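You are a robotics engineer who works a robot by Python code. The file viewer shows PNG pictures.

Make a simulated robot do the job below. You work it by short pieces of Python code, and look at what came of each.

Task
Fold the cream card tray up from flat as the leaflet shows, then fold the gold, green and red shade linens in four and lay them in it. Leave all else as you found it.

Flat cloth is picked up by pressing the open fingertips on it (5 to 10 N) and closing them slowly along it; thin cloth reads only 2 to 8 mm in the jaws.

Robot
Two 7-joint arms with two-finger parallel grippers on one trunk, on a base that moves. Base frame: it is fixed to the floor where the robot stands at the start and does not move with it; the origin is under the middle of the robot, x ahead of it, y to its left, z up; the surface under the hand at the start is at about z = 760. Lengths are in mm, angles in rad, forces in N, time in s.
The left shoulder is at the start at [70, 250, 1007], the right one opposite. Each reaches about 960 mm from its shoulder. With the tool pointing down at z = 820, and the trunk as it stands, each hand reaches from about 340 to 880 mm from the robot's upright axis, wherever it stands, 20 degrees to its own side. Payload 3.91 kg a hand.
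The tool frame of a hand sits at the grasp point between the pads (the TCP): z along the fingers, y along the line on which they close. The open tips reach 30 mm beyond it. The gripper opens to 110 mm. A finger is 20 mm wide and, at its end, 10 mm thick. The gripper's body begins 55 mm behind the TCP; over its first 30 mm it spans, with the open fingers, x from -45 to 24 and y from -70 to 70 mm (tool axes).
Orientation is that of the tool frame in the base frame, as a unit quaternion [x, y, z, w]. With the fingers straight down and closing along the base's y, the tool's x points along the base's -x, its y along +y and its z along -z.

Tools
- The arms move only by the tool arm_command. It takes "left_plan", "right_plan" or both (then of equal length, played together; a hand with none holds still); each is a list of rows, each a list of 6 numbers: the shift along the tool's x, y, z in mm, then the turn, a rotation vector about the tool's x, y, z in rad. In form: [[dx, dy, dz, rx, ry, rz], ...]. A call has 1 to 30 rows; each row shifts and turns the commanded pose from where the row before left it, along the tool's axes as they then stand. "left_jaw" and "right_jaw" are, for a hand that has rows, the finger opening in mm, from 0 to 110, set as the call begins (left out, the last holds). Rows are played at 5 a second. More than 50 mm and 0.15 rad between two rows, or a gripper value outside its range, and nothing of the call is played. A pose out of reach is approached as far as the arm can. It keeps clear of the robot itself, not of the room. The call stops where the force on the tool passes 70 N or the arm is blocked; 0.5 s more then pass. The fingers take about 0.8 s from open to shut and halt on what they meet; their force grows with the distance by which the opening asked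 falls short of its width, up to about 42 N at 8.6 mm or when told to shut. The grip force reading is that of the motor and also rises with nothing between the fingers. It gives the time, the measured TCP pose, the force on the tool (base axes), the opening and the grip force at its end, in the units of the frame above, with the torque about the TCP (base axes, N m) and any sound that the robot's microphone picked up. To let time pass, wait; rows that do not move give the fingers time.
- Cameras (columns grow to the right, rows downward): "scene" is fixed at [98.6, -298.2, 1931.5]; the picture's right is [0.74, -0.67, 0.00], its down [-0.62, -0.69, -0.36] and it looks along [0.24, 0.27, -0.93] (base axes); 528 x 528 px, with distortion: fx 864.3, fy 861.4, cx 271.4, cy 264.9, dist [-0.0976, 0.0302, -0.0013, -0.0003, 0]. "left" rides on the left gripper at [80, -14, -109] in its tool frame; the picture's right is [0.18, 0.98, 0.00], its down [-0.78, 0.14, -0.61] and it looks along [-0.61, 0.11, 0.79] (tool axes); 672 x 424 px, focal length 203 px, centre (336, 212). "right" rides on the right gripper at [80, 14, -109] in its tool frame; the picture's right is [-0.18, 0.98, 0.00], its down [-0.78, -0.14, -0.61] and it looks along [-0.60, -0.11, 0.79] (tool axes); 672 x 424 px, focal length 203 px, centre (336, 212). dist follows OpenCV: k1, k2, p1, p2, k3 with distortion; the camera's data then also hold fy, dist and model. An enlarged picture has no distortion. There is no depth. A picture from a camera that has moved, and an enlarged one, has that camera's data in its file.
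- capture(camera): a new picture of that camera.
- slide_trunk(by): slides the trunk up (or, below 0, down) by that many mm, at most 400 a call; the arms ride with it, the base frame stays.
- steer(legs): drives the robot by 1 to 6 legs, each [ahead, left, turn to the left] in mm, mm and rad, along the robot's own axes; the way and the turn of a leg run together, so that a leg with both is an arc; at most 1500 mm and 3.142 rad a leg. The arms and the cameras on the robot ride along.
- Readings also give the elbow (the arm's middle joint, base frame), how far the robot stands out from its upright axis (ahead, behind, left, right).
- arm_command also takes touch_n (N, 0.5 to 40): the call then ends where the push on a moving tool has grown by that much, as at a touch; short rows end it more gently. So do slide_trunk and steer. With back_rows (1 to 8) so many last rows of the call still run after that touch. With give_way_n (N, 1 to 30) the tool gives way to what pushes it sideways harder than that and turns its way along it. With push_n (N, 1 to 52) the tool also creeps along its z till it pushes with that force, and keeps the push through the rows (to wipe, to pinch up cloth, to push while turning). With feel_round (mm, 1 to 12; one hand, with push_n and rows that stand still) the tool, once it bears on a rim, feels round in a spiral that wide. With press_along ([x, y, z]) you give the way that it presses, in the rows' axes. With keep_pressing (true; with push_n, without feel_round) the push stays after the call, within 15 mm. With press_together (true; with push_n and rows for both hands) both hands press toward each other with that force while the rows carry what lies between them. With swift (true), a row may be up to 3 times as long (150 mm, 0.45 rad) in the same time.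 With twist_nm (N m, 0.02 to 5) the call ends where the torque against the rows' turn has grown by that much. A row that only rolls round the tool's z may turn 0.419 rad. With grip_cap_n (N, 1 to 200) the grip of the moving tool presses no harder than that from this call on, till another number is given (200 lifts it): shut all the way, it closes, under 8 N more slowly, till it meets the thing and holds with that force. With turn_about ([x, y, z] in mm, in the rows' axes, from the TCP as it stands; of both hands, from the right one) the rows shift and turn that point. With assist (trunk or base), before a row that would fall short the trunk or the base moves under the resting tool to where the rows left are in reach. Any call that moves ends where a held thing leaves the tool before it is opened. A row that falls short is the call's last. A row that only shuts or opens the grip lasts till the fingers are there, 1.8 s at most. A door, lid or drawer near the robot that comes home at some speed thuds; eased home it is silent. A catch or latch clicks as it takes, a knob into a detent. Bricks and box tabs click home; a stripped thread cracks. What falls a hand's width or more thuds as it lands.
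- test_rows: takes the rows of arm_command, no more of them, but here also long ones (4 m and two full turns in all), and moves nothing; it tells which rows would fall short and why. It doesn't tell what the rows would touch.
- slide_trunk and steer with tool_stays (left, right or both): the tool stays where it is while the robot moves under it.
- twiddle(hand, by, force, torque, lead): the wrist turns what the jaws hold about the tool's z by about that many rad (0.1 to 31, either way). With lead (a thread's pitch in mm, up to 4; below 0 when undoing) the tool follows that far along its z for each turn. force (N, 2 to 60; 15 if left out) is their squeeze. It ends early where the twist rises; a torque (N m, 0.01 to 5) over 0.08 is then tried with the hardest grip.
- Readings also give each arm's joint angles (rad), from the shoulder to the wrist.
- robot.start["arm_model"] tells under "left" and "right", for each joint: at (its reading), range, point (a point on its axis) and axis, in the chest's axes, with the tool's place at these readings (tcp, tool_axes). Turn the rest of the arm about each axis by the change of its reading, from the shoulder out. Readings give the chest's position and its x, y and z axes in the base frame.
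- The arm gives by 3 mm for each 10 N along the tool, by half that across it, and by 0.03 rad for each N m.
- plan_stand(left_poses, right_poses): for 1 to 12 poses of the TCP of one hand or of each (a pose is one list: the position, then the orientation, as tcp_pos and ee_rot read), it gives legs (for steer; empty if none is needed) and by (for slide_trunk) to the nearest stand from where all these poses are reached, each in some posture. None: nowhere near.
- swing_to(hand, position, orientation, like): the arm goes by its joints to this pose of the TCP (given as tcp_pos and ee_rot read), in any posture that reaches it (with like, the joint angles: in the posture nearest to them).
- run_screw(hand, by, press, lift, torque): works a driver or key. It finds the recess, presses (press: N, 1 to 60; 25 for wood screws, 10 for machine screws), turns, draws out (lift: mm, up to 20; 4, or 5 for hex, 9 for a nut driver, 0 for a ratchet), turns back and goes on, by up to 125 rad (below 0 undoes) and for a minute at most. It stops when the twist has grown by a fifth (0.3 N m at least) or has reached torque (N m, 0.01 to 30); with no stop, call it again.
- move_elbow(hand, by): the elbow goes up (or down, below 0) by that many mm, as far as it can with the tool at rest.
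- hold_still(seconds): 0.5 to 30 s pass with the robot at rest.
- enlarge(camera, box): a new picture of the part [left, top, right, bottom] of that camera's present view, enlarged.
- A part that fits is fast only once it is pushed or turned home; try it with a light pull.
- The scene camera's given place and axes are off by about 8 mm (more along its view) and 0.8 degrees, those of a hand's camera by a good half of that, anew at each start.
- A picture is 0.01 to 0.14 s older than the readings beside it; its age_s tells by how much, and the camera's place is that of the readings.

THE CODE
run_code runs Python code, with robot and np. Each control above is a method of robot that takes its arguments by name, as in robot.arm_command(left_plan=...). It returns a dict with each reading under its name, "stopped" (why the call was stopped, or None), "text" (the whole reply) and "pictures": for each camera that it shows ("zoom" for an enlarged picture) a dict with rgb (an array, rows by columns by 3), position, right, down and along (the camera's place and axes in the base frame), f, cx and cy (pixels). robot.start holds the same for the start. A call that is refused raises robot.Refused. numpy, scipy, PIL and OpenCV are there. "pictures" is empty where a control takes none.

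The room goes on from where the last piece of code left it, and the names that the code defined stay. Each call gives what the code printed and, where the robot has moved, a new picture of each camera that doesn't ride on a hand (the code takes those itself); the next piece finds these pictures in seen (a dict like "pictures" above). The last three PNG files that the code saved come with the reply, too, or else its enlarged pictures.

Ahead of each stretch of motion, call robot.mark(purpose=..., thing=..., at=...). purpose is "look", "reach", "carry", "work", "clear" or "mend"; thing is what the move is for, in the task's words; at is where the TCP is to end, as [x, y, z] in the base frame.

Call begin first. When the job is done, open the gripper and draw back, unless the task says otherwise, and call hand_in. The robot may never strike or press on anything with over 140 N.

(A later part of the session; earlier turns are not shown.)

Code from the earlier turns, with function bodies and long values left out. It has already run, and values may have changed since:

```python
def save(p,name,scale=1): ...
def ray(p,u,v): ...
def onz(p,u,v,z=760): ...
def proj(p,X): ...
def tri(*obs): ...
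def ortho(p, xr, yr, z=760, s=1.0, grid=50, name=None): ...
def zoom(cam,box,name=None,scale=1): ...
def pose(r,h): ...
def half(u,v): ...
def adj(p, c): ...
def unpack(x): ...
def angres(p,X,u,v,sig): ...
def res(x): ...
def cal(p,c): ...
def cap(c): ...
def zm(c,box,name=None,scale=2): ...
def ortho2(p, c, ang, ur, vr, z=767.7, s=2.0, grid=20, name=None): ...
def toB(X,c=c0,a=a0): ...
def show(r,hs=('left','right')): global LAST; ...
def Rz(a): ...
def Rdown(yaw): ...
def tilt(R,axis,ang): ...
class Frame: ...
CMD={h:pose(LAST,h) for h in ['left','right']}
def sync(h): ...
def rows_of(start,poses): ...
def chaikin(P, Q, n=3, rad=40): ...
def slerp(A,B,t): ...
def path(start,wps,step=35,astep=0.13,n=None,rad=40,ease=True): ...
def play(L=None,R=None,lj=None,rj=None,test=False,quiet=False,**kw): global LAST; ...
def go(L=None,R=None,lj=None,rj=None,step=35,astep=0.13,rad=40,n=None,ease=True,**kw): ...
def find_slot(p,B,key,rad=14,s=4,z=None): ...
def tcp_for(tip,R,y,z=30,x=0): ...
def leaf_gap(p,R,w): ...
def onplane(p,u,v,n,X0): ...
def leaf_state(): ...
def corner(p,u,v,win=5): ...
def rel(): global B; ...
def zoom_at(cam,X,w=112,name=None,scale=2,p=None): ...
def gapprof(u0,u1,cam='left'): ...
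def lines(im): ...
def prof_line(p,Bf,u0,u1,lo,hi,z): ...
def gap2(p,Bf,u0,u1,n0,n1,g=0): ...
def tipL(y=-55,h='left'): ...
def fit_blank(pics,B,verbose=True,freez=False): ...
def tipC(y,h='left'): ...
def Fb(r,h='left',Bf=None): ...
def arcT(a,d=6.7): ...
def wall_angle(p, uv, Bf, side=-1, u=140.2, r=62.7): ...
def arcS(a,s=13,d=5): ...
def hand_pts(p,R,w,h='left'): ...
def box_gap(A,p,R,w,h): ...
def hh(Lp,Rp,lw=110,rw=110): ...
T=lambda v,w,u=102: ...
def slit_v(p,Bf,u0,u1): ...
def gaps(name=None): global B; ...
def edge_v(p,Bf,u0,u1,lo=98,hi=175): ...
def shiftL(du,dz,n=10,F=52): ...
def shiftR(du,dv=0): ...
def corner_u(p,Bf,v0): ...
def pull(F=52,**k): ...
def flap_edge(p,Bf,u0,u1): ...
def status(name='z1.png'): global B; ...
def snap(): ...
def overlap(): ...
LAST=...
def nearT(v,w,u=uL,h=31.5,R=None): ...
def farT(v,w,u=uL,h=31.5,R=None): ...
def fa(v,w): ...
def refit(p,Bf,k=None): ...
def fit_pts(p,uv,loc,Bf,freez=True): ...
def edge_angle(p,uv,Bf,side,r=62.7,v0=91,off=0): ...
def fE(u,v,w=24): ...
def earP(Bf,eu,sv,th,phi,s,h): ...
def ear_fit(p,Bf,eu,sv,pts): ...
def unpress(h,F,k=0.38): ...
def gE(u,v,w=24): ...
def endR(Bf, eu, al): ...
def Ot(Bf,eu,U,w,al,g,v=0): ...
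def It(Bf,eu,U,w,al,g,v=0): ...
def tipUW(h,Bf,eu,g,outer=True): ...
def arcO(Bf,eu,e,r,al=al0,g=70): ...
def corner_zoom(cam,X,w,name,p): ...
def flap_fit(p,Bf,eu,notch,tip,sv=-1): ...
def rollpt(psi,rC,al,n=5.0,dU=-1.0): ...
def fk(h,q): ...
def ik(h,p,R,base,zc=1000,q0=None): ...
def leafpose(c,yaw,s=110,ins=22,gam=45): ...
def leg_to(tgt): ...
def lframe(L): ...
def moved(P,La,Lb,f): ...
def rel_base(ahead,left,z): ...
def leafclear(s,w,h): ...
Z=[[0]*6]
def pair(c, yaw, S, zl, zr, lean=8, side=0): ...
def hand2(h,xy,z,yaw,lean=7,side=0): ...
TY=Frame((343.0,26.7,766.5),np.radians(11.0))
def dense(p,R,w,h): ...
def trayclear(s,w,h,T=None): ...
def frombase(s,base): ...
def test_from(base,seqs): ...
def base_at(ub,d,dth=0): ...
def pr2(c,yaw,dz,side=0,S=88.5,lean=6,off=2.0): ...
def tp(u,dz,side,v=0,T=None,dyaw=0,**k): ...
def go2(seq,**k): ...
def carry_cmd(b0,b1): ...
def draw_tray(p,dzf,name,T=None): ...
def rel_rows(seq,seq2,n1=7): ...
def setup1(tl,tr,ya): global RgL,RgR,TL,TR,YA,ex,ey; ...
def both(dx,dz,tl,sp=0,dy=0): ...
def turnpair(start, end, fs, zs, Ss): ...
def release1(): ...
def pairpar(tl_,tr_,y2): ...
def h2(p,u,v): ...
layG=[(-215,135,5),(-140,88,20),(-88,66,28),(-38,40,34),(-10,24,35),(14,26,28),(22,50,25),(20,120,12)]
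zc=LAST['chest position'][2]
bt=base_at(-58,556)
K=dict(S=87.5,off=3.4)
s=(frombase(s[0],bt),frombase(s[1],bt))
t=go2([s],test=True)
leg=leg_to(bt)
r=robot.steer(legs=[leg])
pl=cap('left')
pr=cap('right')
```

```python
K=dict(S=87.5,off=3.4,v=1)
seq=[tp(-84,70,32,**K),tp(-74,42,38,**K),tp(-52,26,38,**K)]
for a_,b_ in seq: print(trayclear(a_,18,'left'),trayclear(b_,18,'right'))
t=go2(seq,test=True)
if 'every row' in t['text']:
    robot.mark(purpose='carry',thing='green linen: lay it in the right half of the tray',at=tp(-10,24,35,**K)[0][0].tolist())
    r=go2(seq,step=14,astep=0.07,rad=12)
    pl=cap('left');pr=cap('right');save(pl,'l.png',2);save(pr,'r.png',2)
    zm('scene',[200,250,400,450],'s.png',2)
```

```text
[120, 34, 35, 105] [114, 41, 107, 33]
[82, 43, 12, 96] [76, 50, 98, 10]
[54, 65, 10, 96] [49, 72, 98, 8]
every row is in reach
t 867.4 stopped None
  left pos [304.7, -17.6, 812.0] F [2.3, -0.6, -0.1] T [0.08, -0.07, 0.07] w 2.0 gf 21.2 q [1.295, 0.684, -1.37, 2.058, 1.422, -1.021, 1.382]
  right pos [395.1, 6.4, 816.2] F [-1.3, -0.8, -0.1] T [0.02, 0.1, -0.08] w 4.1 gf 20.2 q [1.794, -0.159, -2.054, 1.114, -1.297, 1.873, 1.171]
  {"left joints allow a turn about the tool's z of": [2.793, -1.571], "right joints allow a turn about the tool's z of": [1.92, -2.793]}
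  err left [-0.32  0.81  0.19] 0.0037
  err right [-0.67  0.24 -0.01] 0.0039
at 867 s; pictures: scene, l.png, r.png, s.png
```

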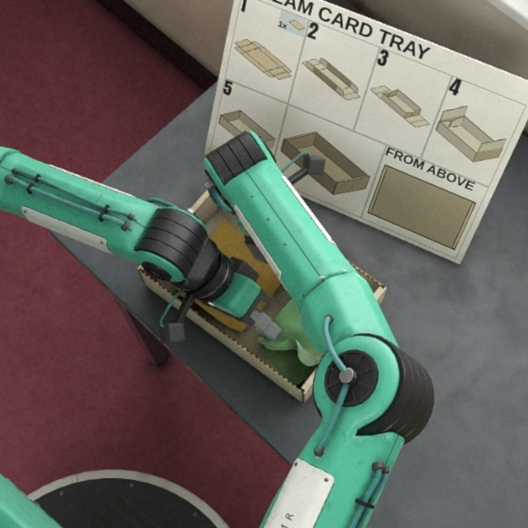

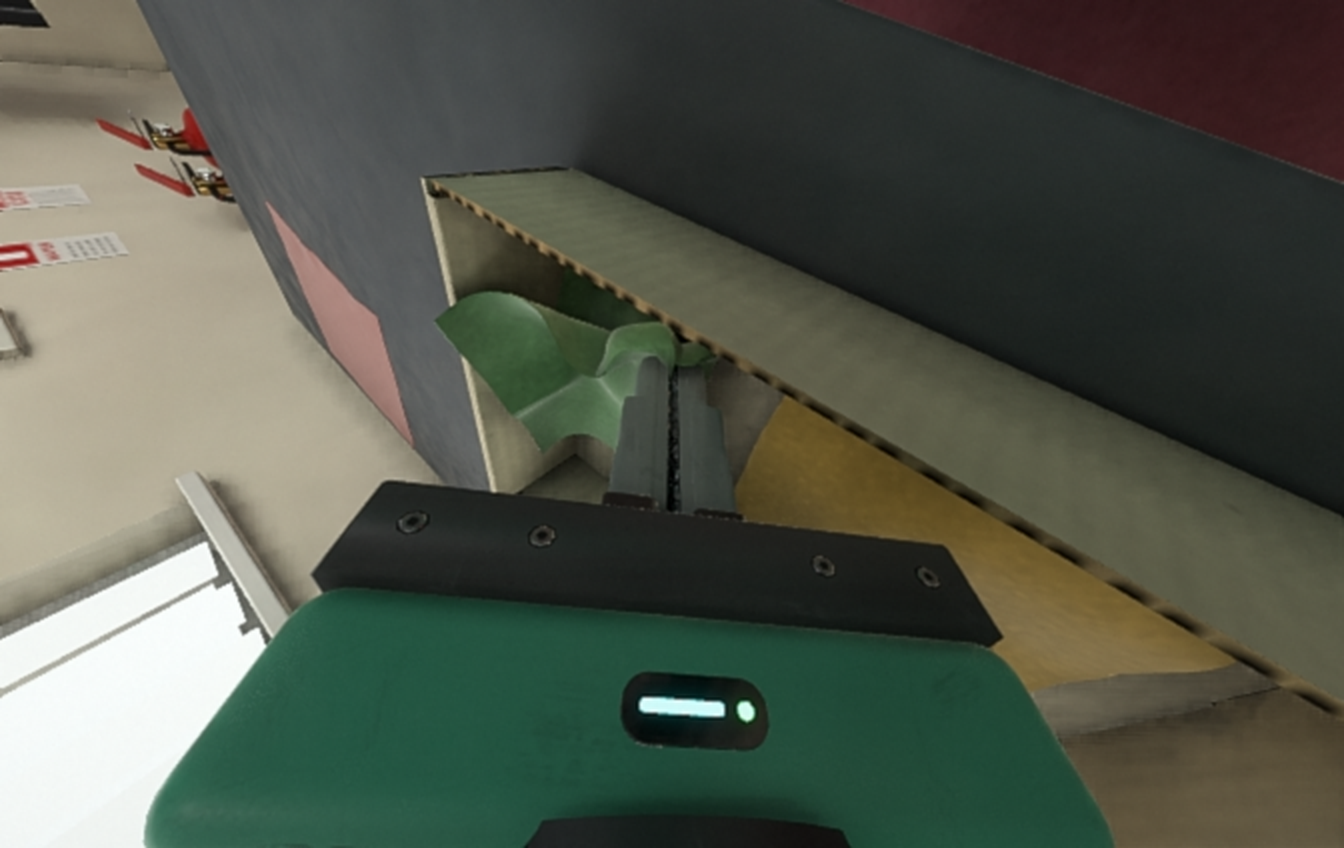

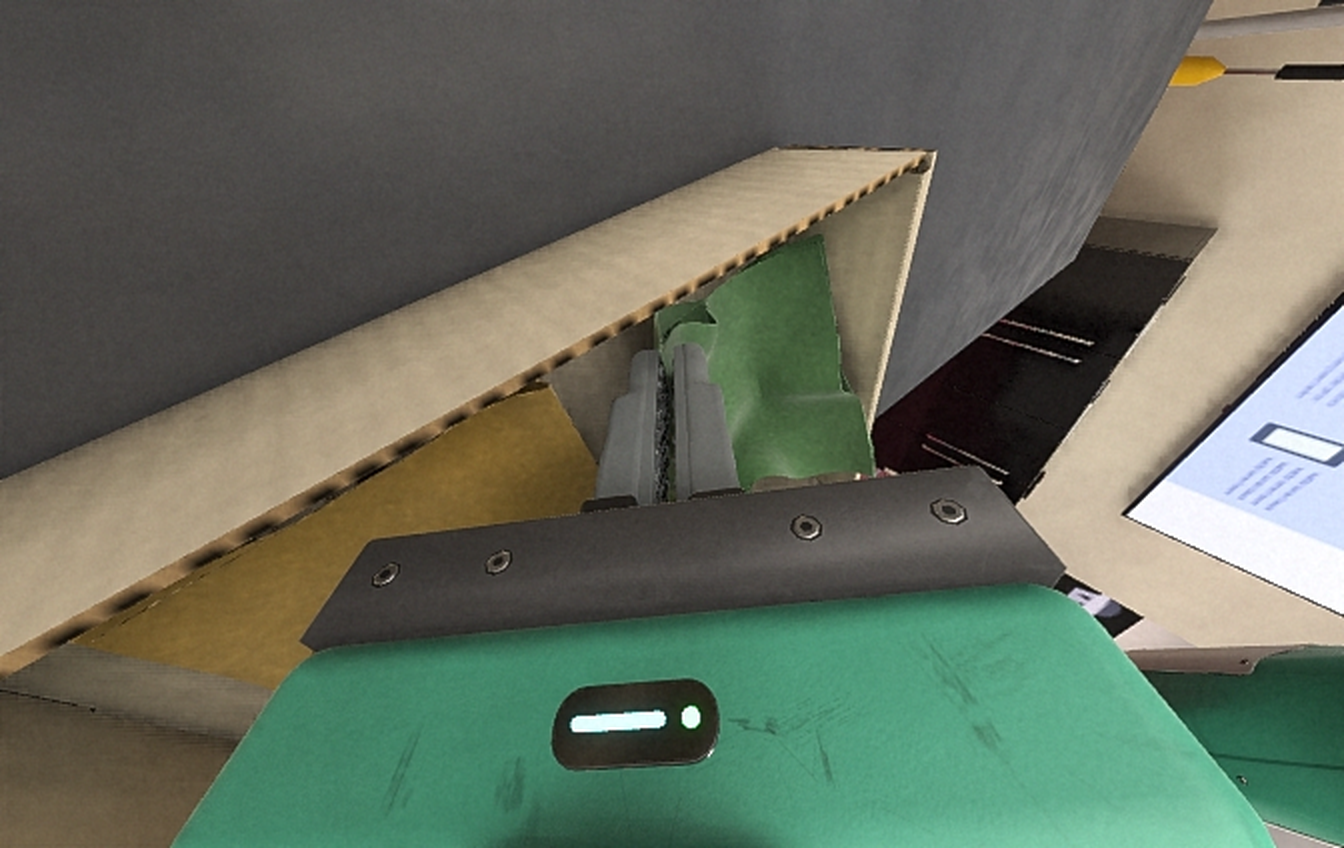

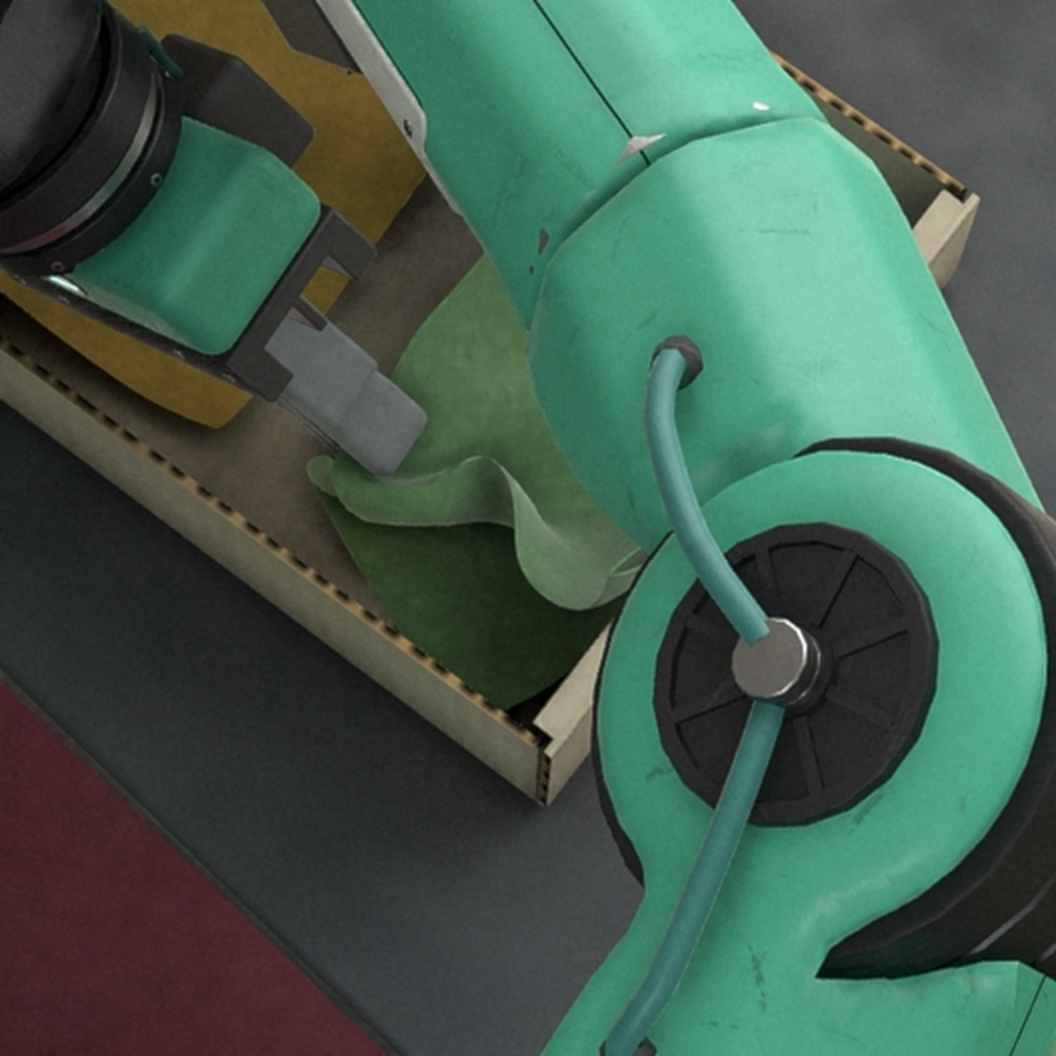

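```python
K=dict(S=87.5,off=3.4,v=2)
seq=[tp(-14,27,36,**K)]
for a_,b_ in seq: print(trayclear(a_,18,'left'),trayclear(b_,18,'right'))
t=go2(seq,test=True)
if 'every row' in t['text']:
    r=go2(seq,step=12,astep=0.07,rad=12)
    pl=cap('left');pr=cap('right');save(pl,'l.png',2);save(pr,'r.png',2)
    zm('scene',[200,250,400,450],'s.png',2)
```

```text
[29, 102, 12, 95] [24, 109, 99, 8]
every row is in reach
t 868.8 stopped None
  left pos [299.3, 19.6, 812.9] F [2.5, -0.3, 0.2] T [0.09, -0.04, 0.05] w 2.0 gf 20.9 q [1.311, 0.768, -1.372, 2.077, 1.48, -1.042, 1.312]
  right pos [389.1, 43.5, 817.4] F [-1.4, -1.1, 0.0] T [0.07, 0.1, -0.08] w 4.1 gf 20.3 q [1.772, -0.239, -2.033, 1.0, -1.288, 1.883, 1.152]
  {"left joints allow a turn about the tool's z of": [2.793, -1.571], "right joints allow a turn about the tool's z of": [1.92, -2.967]}
  err left [ 0.39  1.33 -0.54] 0.0026
  err right [-0.56  0.66 -0.44] 0.0087
at 869 s; pictures: scene, l.png, r.png, s.png
```

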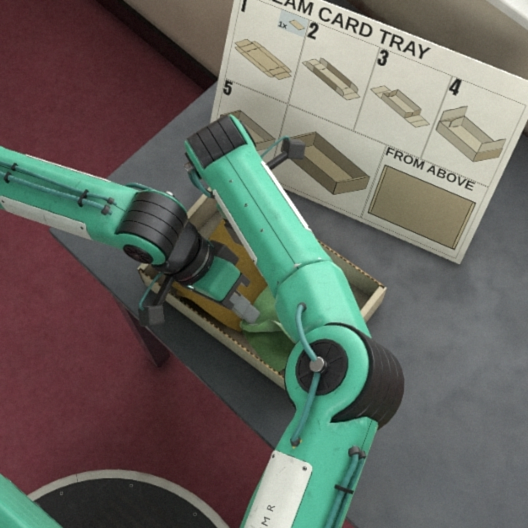

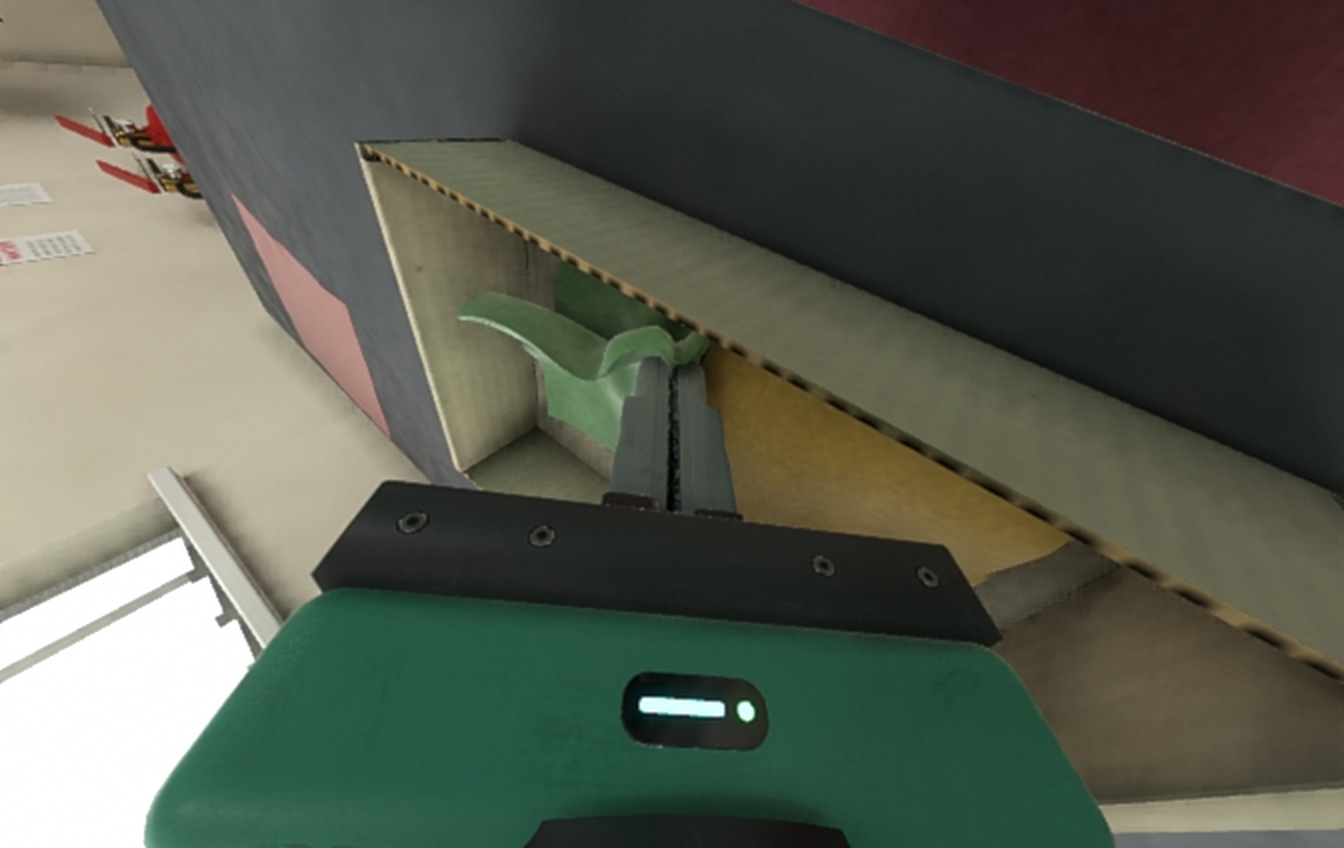

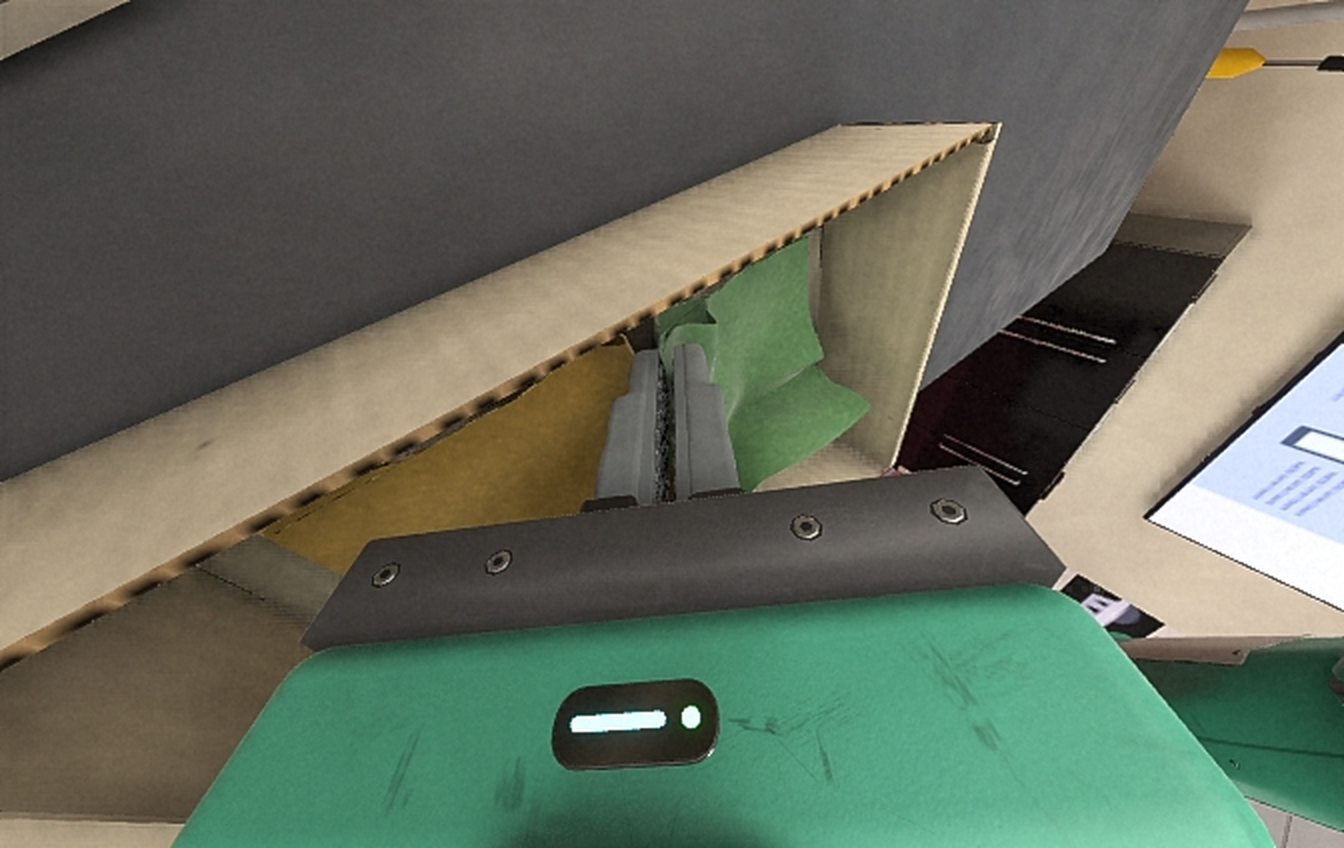

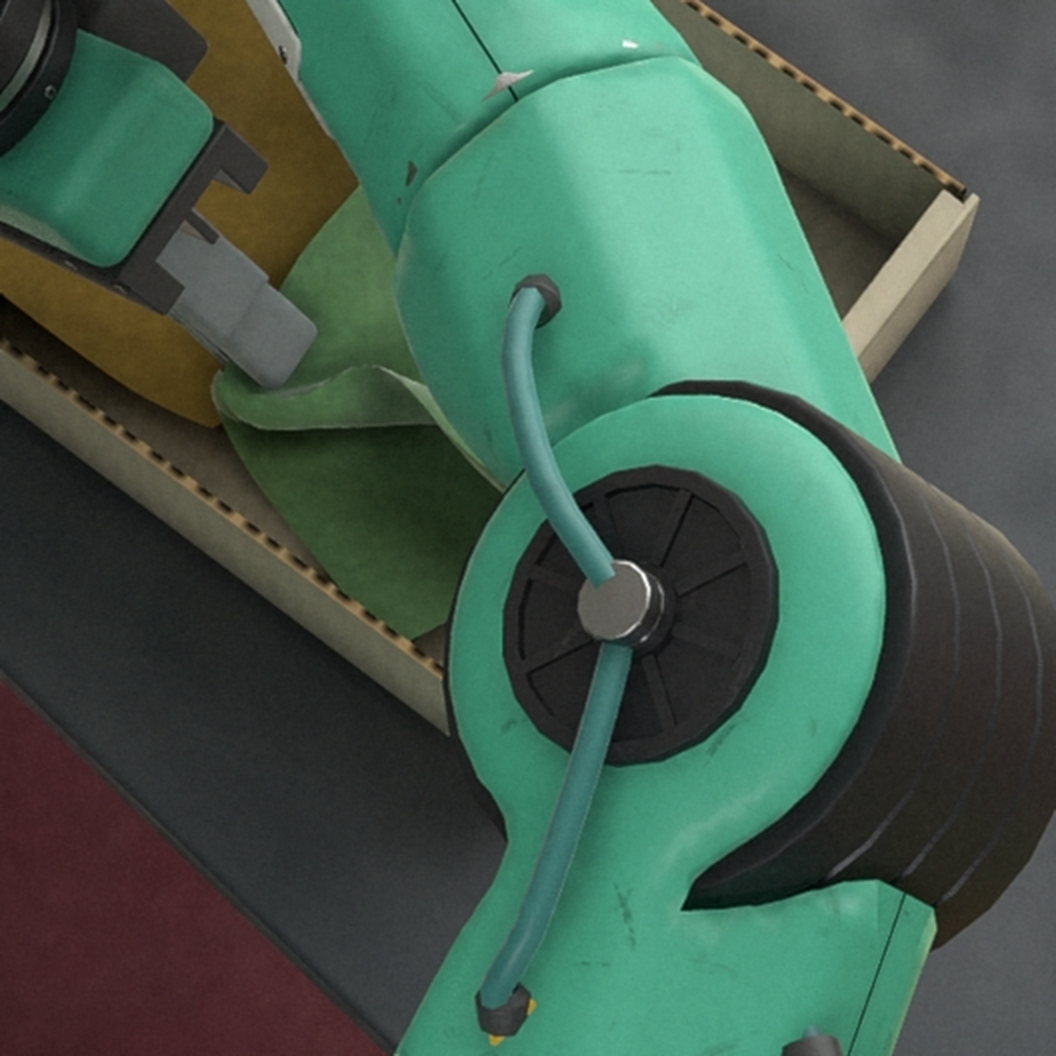

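```python
robot.mark(purpose='clear',thing='green linen: let go in the tray',at=CMD['left'][0].tolist())
r=robot.arm_command(left_plan=Z*2,left_jaw=20); show(r)
pl=cap('left');pr=cap('right');save(pl,'l.png',2);save(pr,'r.png',2)
zm('scene',[200,250,400,450],'s.png',2)
```

```text
t 870.8 stopped None
  left pos [298.6, 17.8, 813.6] F [0.4, -0.8, -0.1] T [0.07, 0.0, 0.03] w 19.9 gf 0.0 q [1.311, 0.766, -1.372, 2.079, 1.48, -1.042, 1.316]
  right pos [389.4, 43.7, 817.6] F [0.6, -0.7, 0.1] T [0.09, 0.06, -0.05] w 4.1 gf 20.3 q [1.772, -0.239, -2.033, 0.998, -1.29, 1.883, 1.152]
  {'left_mean force': [0.93, -0.63, 0.01], 'right_mean force': [0.04, -0.79, 0.09], "left joints allow a turn about the tool's z of": [2.793, -1.571]}
at 871 s; pictures: scene, l.png, r.png, s.png
```

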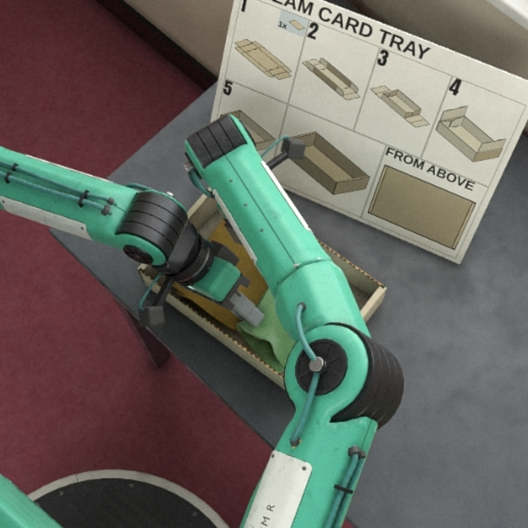

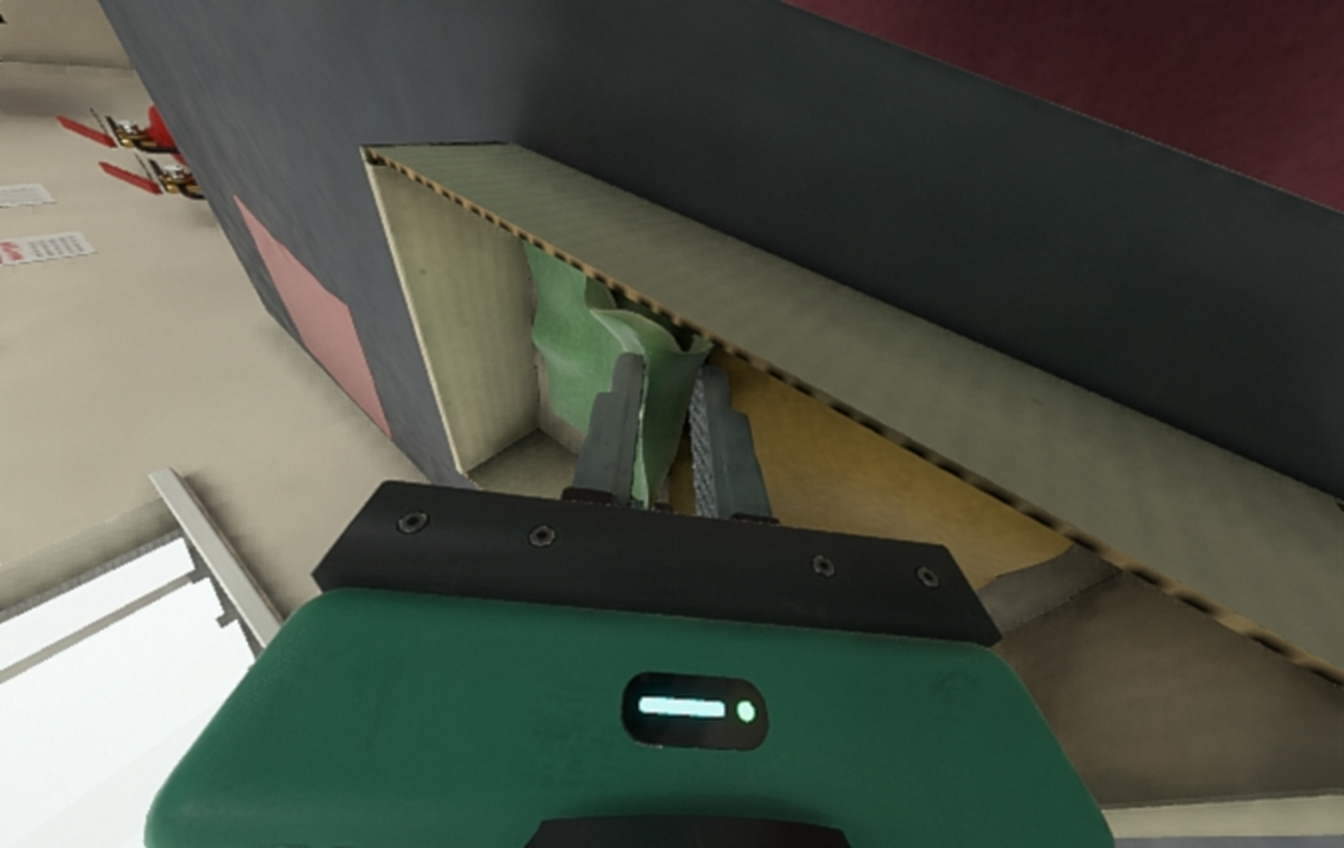

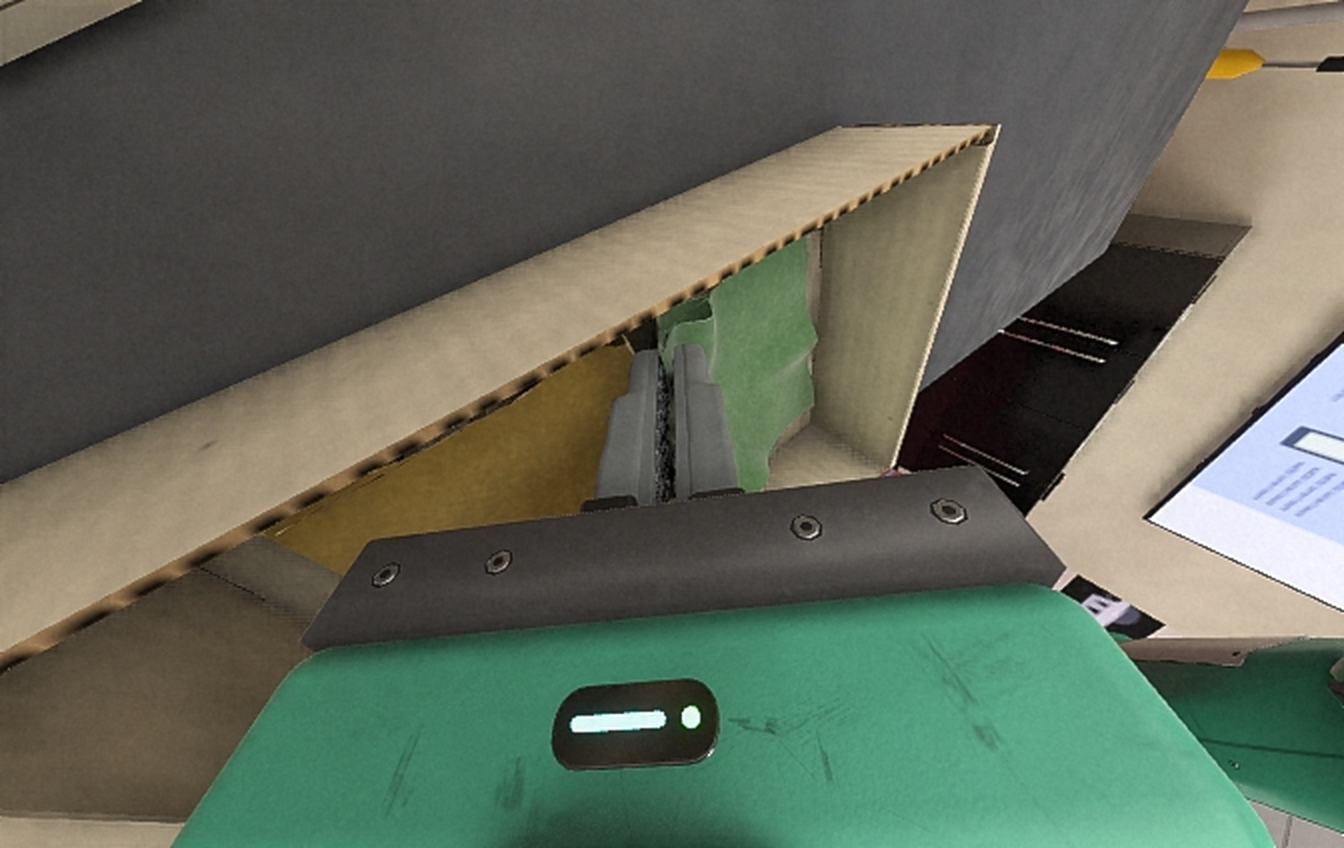

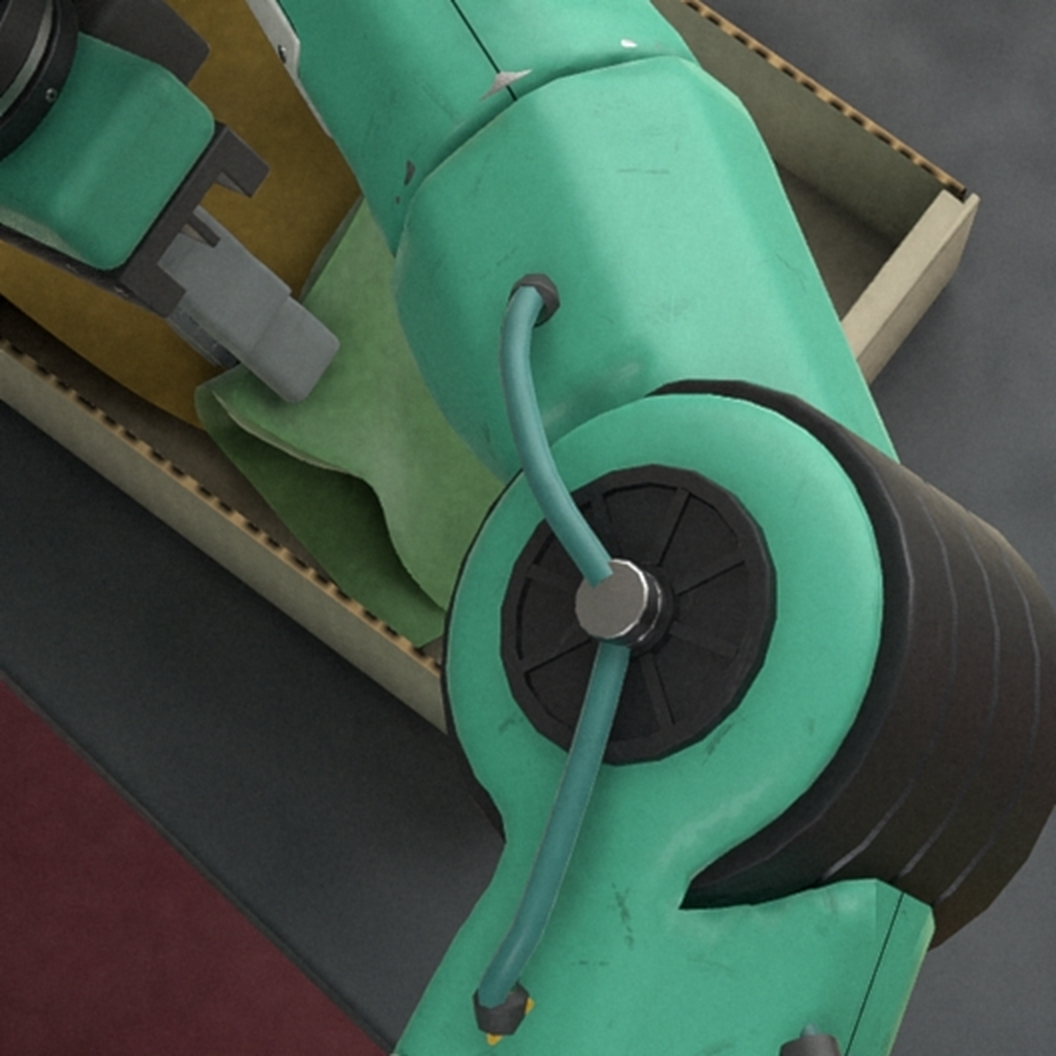

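```python
a=zm('left',[240,100,380,240],'l.png',2);b=zm('right',[310,100,450,250],'r.png',2)
s_=zm('scene',[230,305,320,395],'s.png',2)
```

```text
at 871 s; pictures: l.png, r.png, s.png
```

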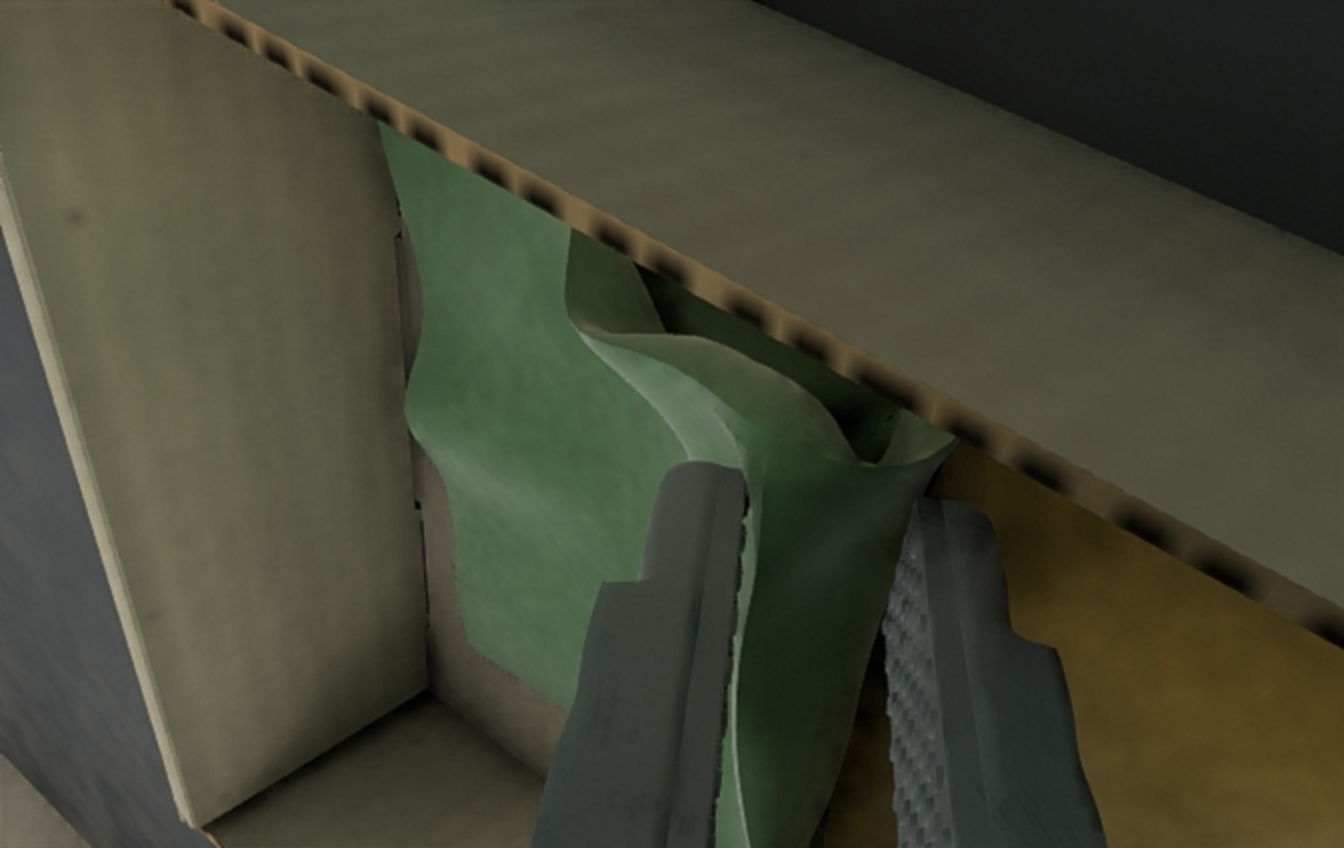

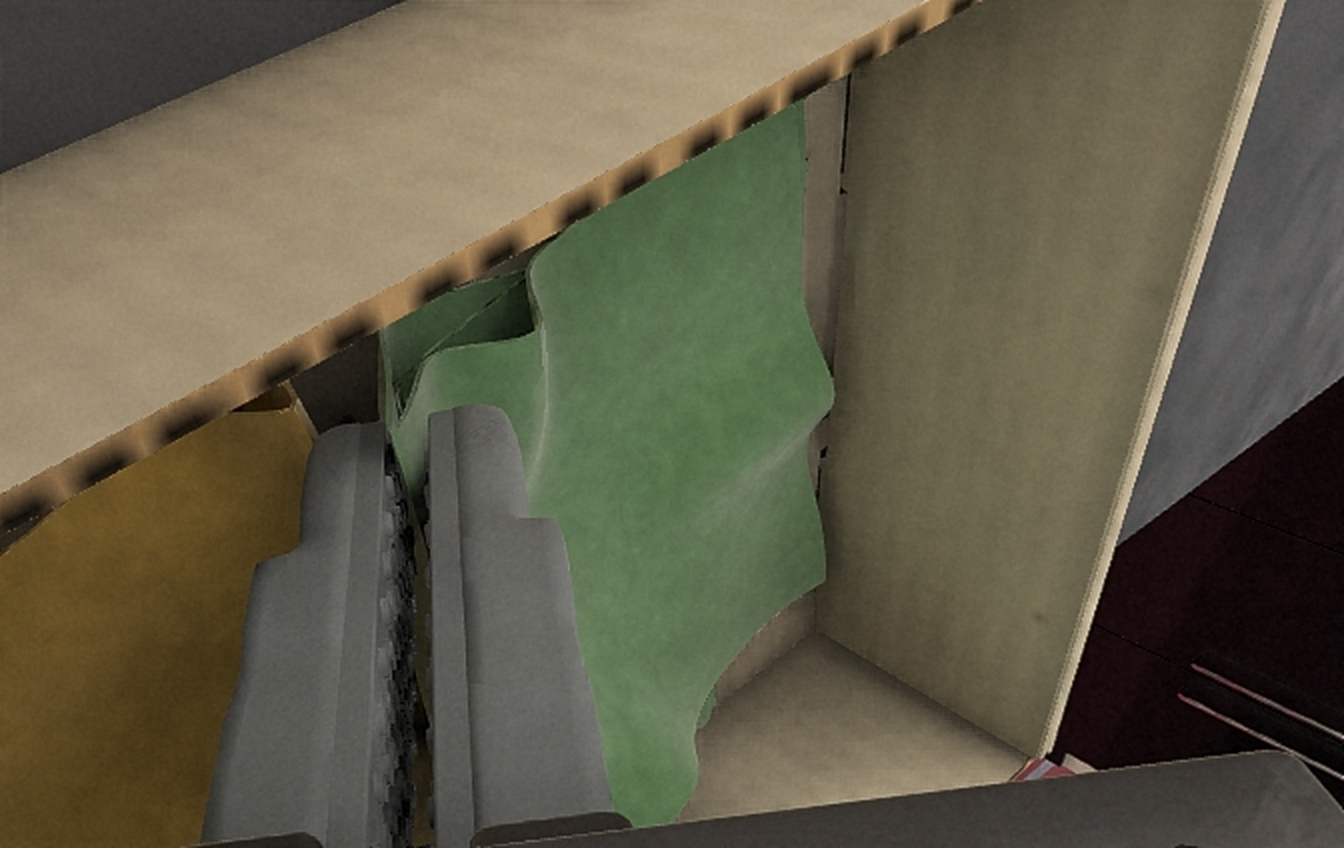

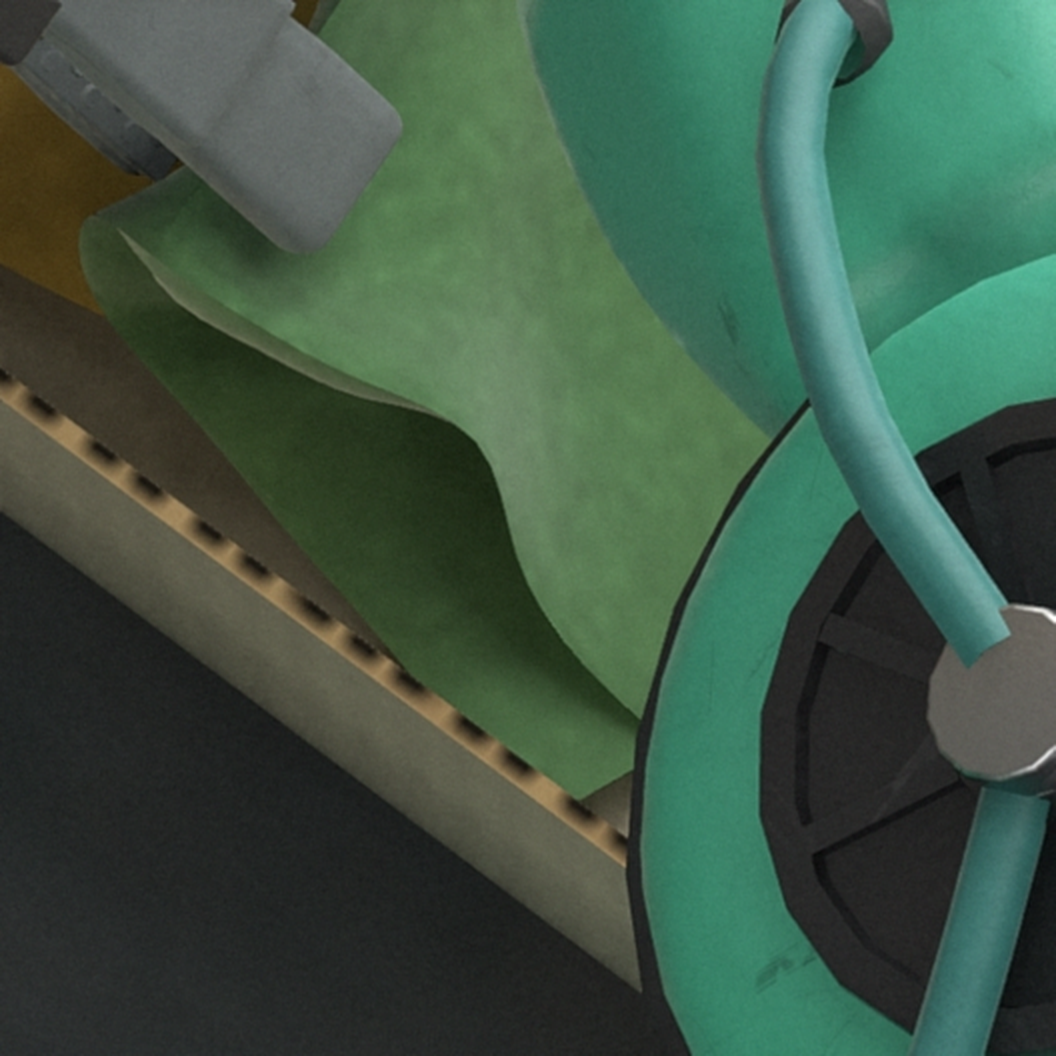

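```python
robot.mark(purpose='mend',thing='green linen: pinch the fold anew, without the rolled edge',at=(CMD['left'][0]+CMD['left'][1]@[0,0,6]).tolist())
r=play(L=[(CMD['left'][0]+CMD['left'][1]@[0,-2,6],CMD['left'][1])],quiet=True)
r=robot.arm_command(left_plan=Z*2,left_jaw=0); show(r)
a=zm('left',[240,100,380,240],'l.png',2)
s_=zm('scene',[220,290,320,390],'s.png',2)
```

```text
t 873.0 stopped None
  left pos [299.8, 13.6, 810.3] F [1.7, -0.2, 0.6] T [0.08, 0.0, 0.03] w 2.7 gf 21.8 q [1.306, 0.754, -1.375, 2.075, 1.463, -1.037, 1.326]
  right pos [389.2, 43.7, 817.6] F [-0.4, -0.8, 0.0] T [0.06, 0.07, -0.06] w 4.1 gf 20.3 q [1.772, -0.239, -2.033, 0.998, -1.29, 1.883, 1.152]
  {'left_mean force': [0.92, -0.4, 0.29], 'right_mean force': [0.13, -0.75, 0.07], "left joints allow a turn about the tool's z of": [2.793, -1.571]}
at 873 s; pictures: scene, l.png, s.png
```

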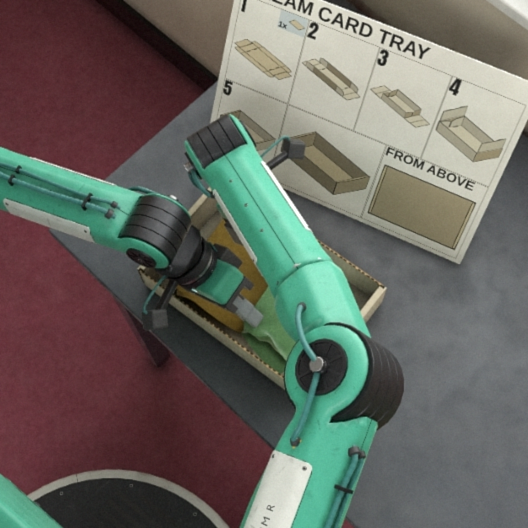

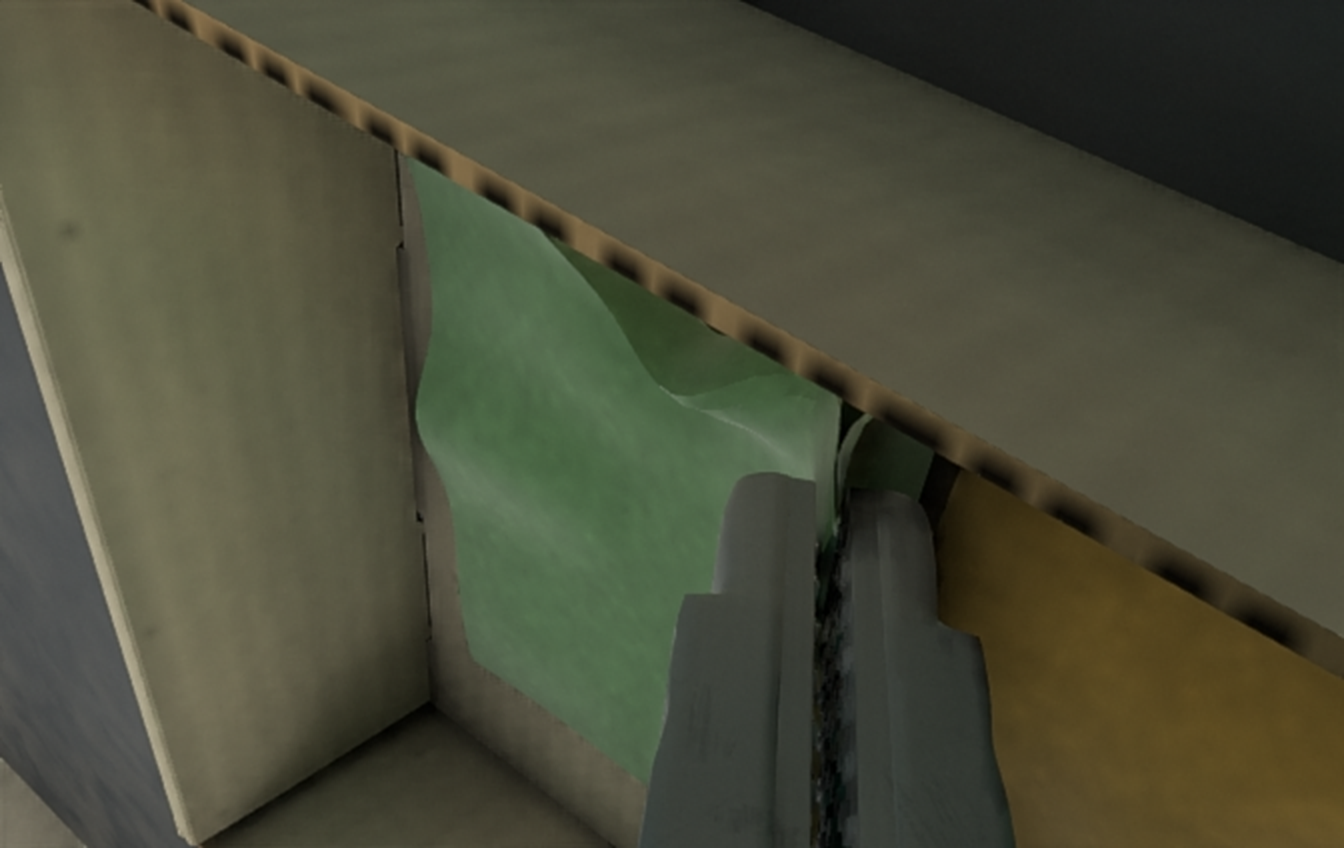

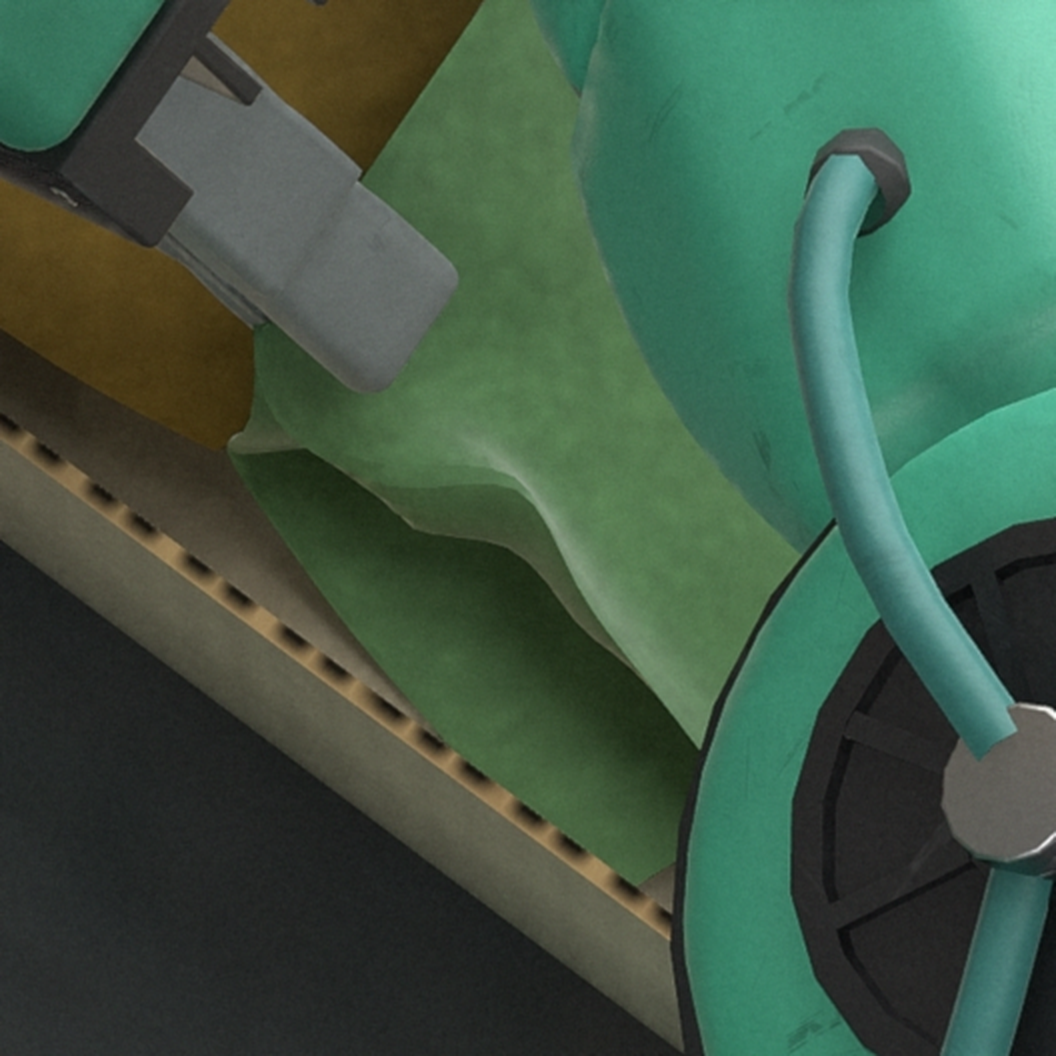

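```python
K=dict(S=87.5,off=3.4,v=2)
seq=[tp(-38,80,26,**K),tp(-78,118,14,**K),tp(-104,132,8,**K)]
t=go2(seq,test=True)
if 'every row' in t['text']:
    robot.mark(purpose='mend',thing='green linen: let the flaps hang even',at=seq[-1][0][0].tolist())
    r=go2(seq,step=18,astep=0.08,rad=20)
    pl=cap('left');pr=cap('right');save(pl,'l.png',2);save(pr,'r.png',2)
    zm('scene',[200,250,400,450],'s.png',2)
```

```text
every row is in reach
t 875.5 stopped None
  left pos [318.4, -83.9, 924.5] F [0.5, -0.6, -0.1] T [0.06, 0.06, 0.03] w 2.7 gf 21.1 q [1.696, 0.283, -1.433, 1.808, 1.62, -1.571, 1.553]
  right pos [408.3, -58.7, 928.7] F [0.4, -0.5, -0.3] T [0.03, 0.05, -0.02] w 3.9 gf 20.6 q [1.922, 0.265, -1.794, 1.429, -1.194, 1.672, 1.11]
  {"left joints allow a turn about the tool's z of": [2.793, -1.396], "right joints allow a turn about the tool's z of": [2.269, -2.793]}
  err left [-0.24 -0.68  0.65] 0.0054
  err right [-1.09 -0.05  0.45] 0.0059
at 876 s; pictures: scene, l.png, r.png, s.png
```

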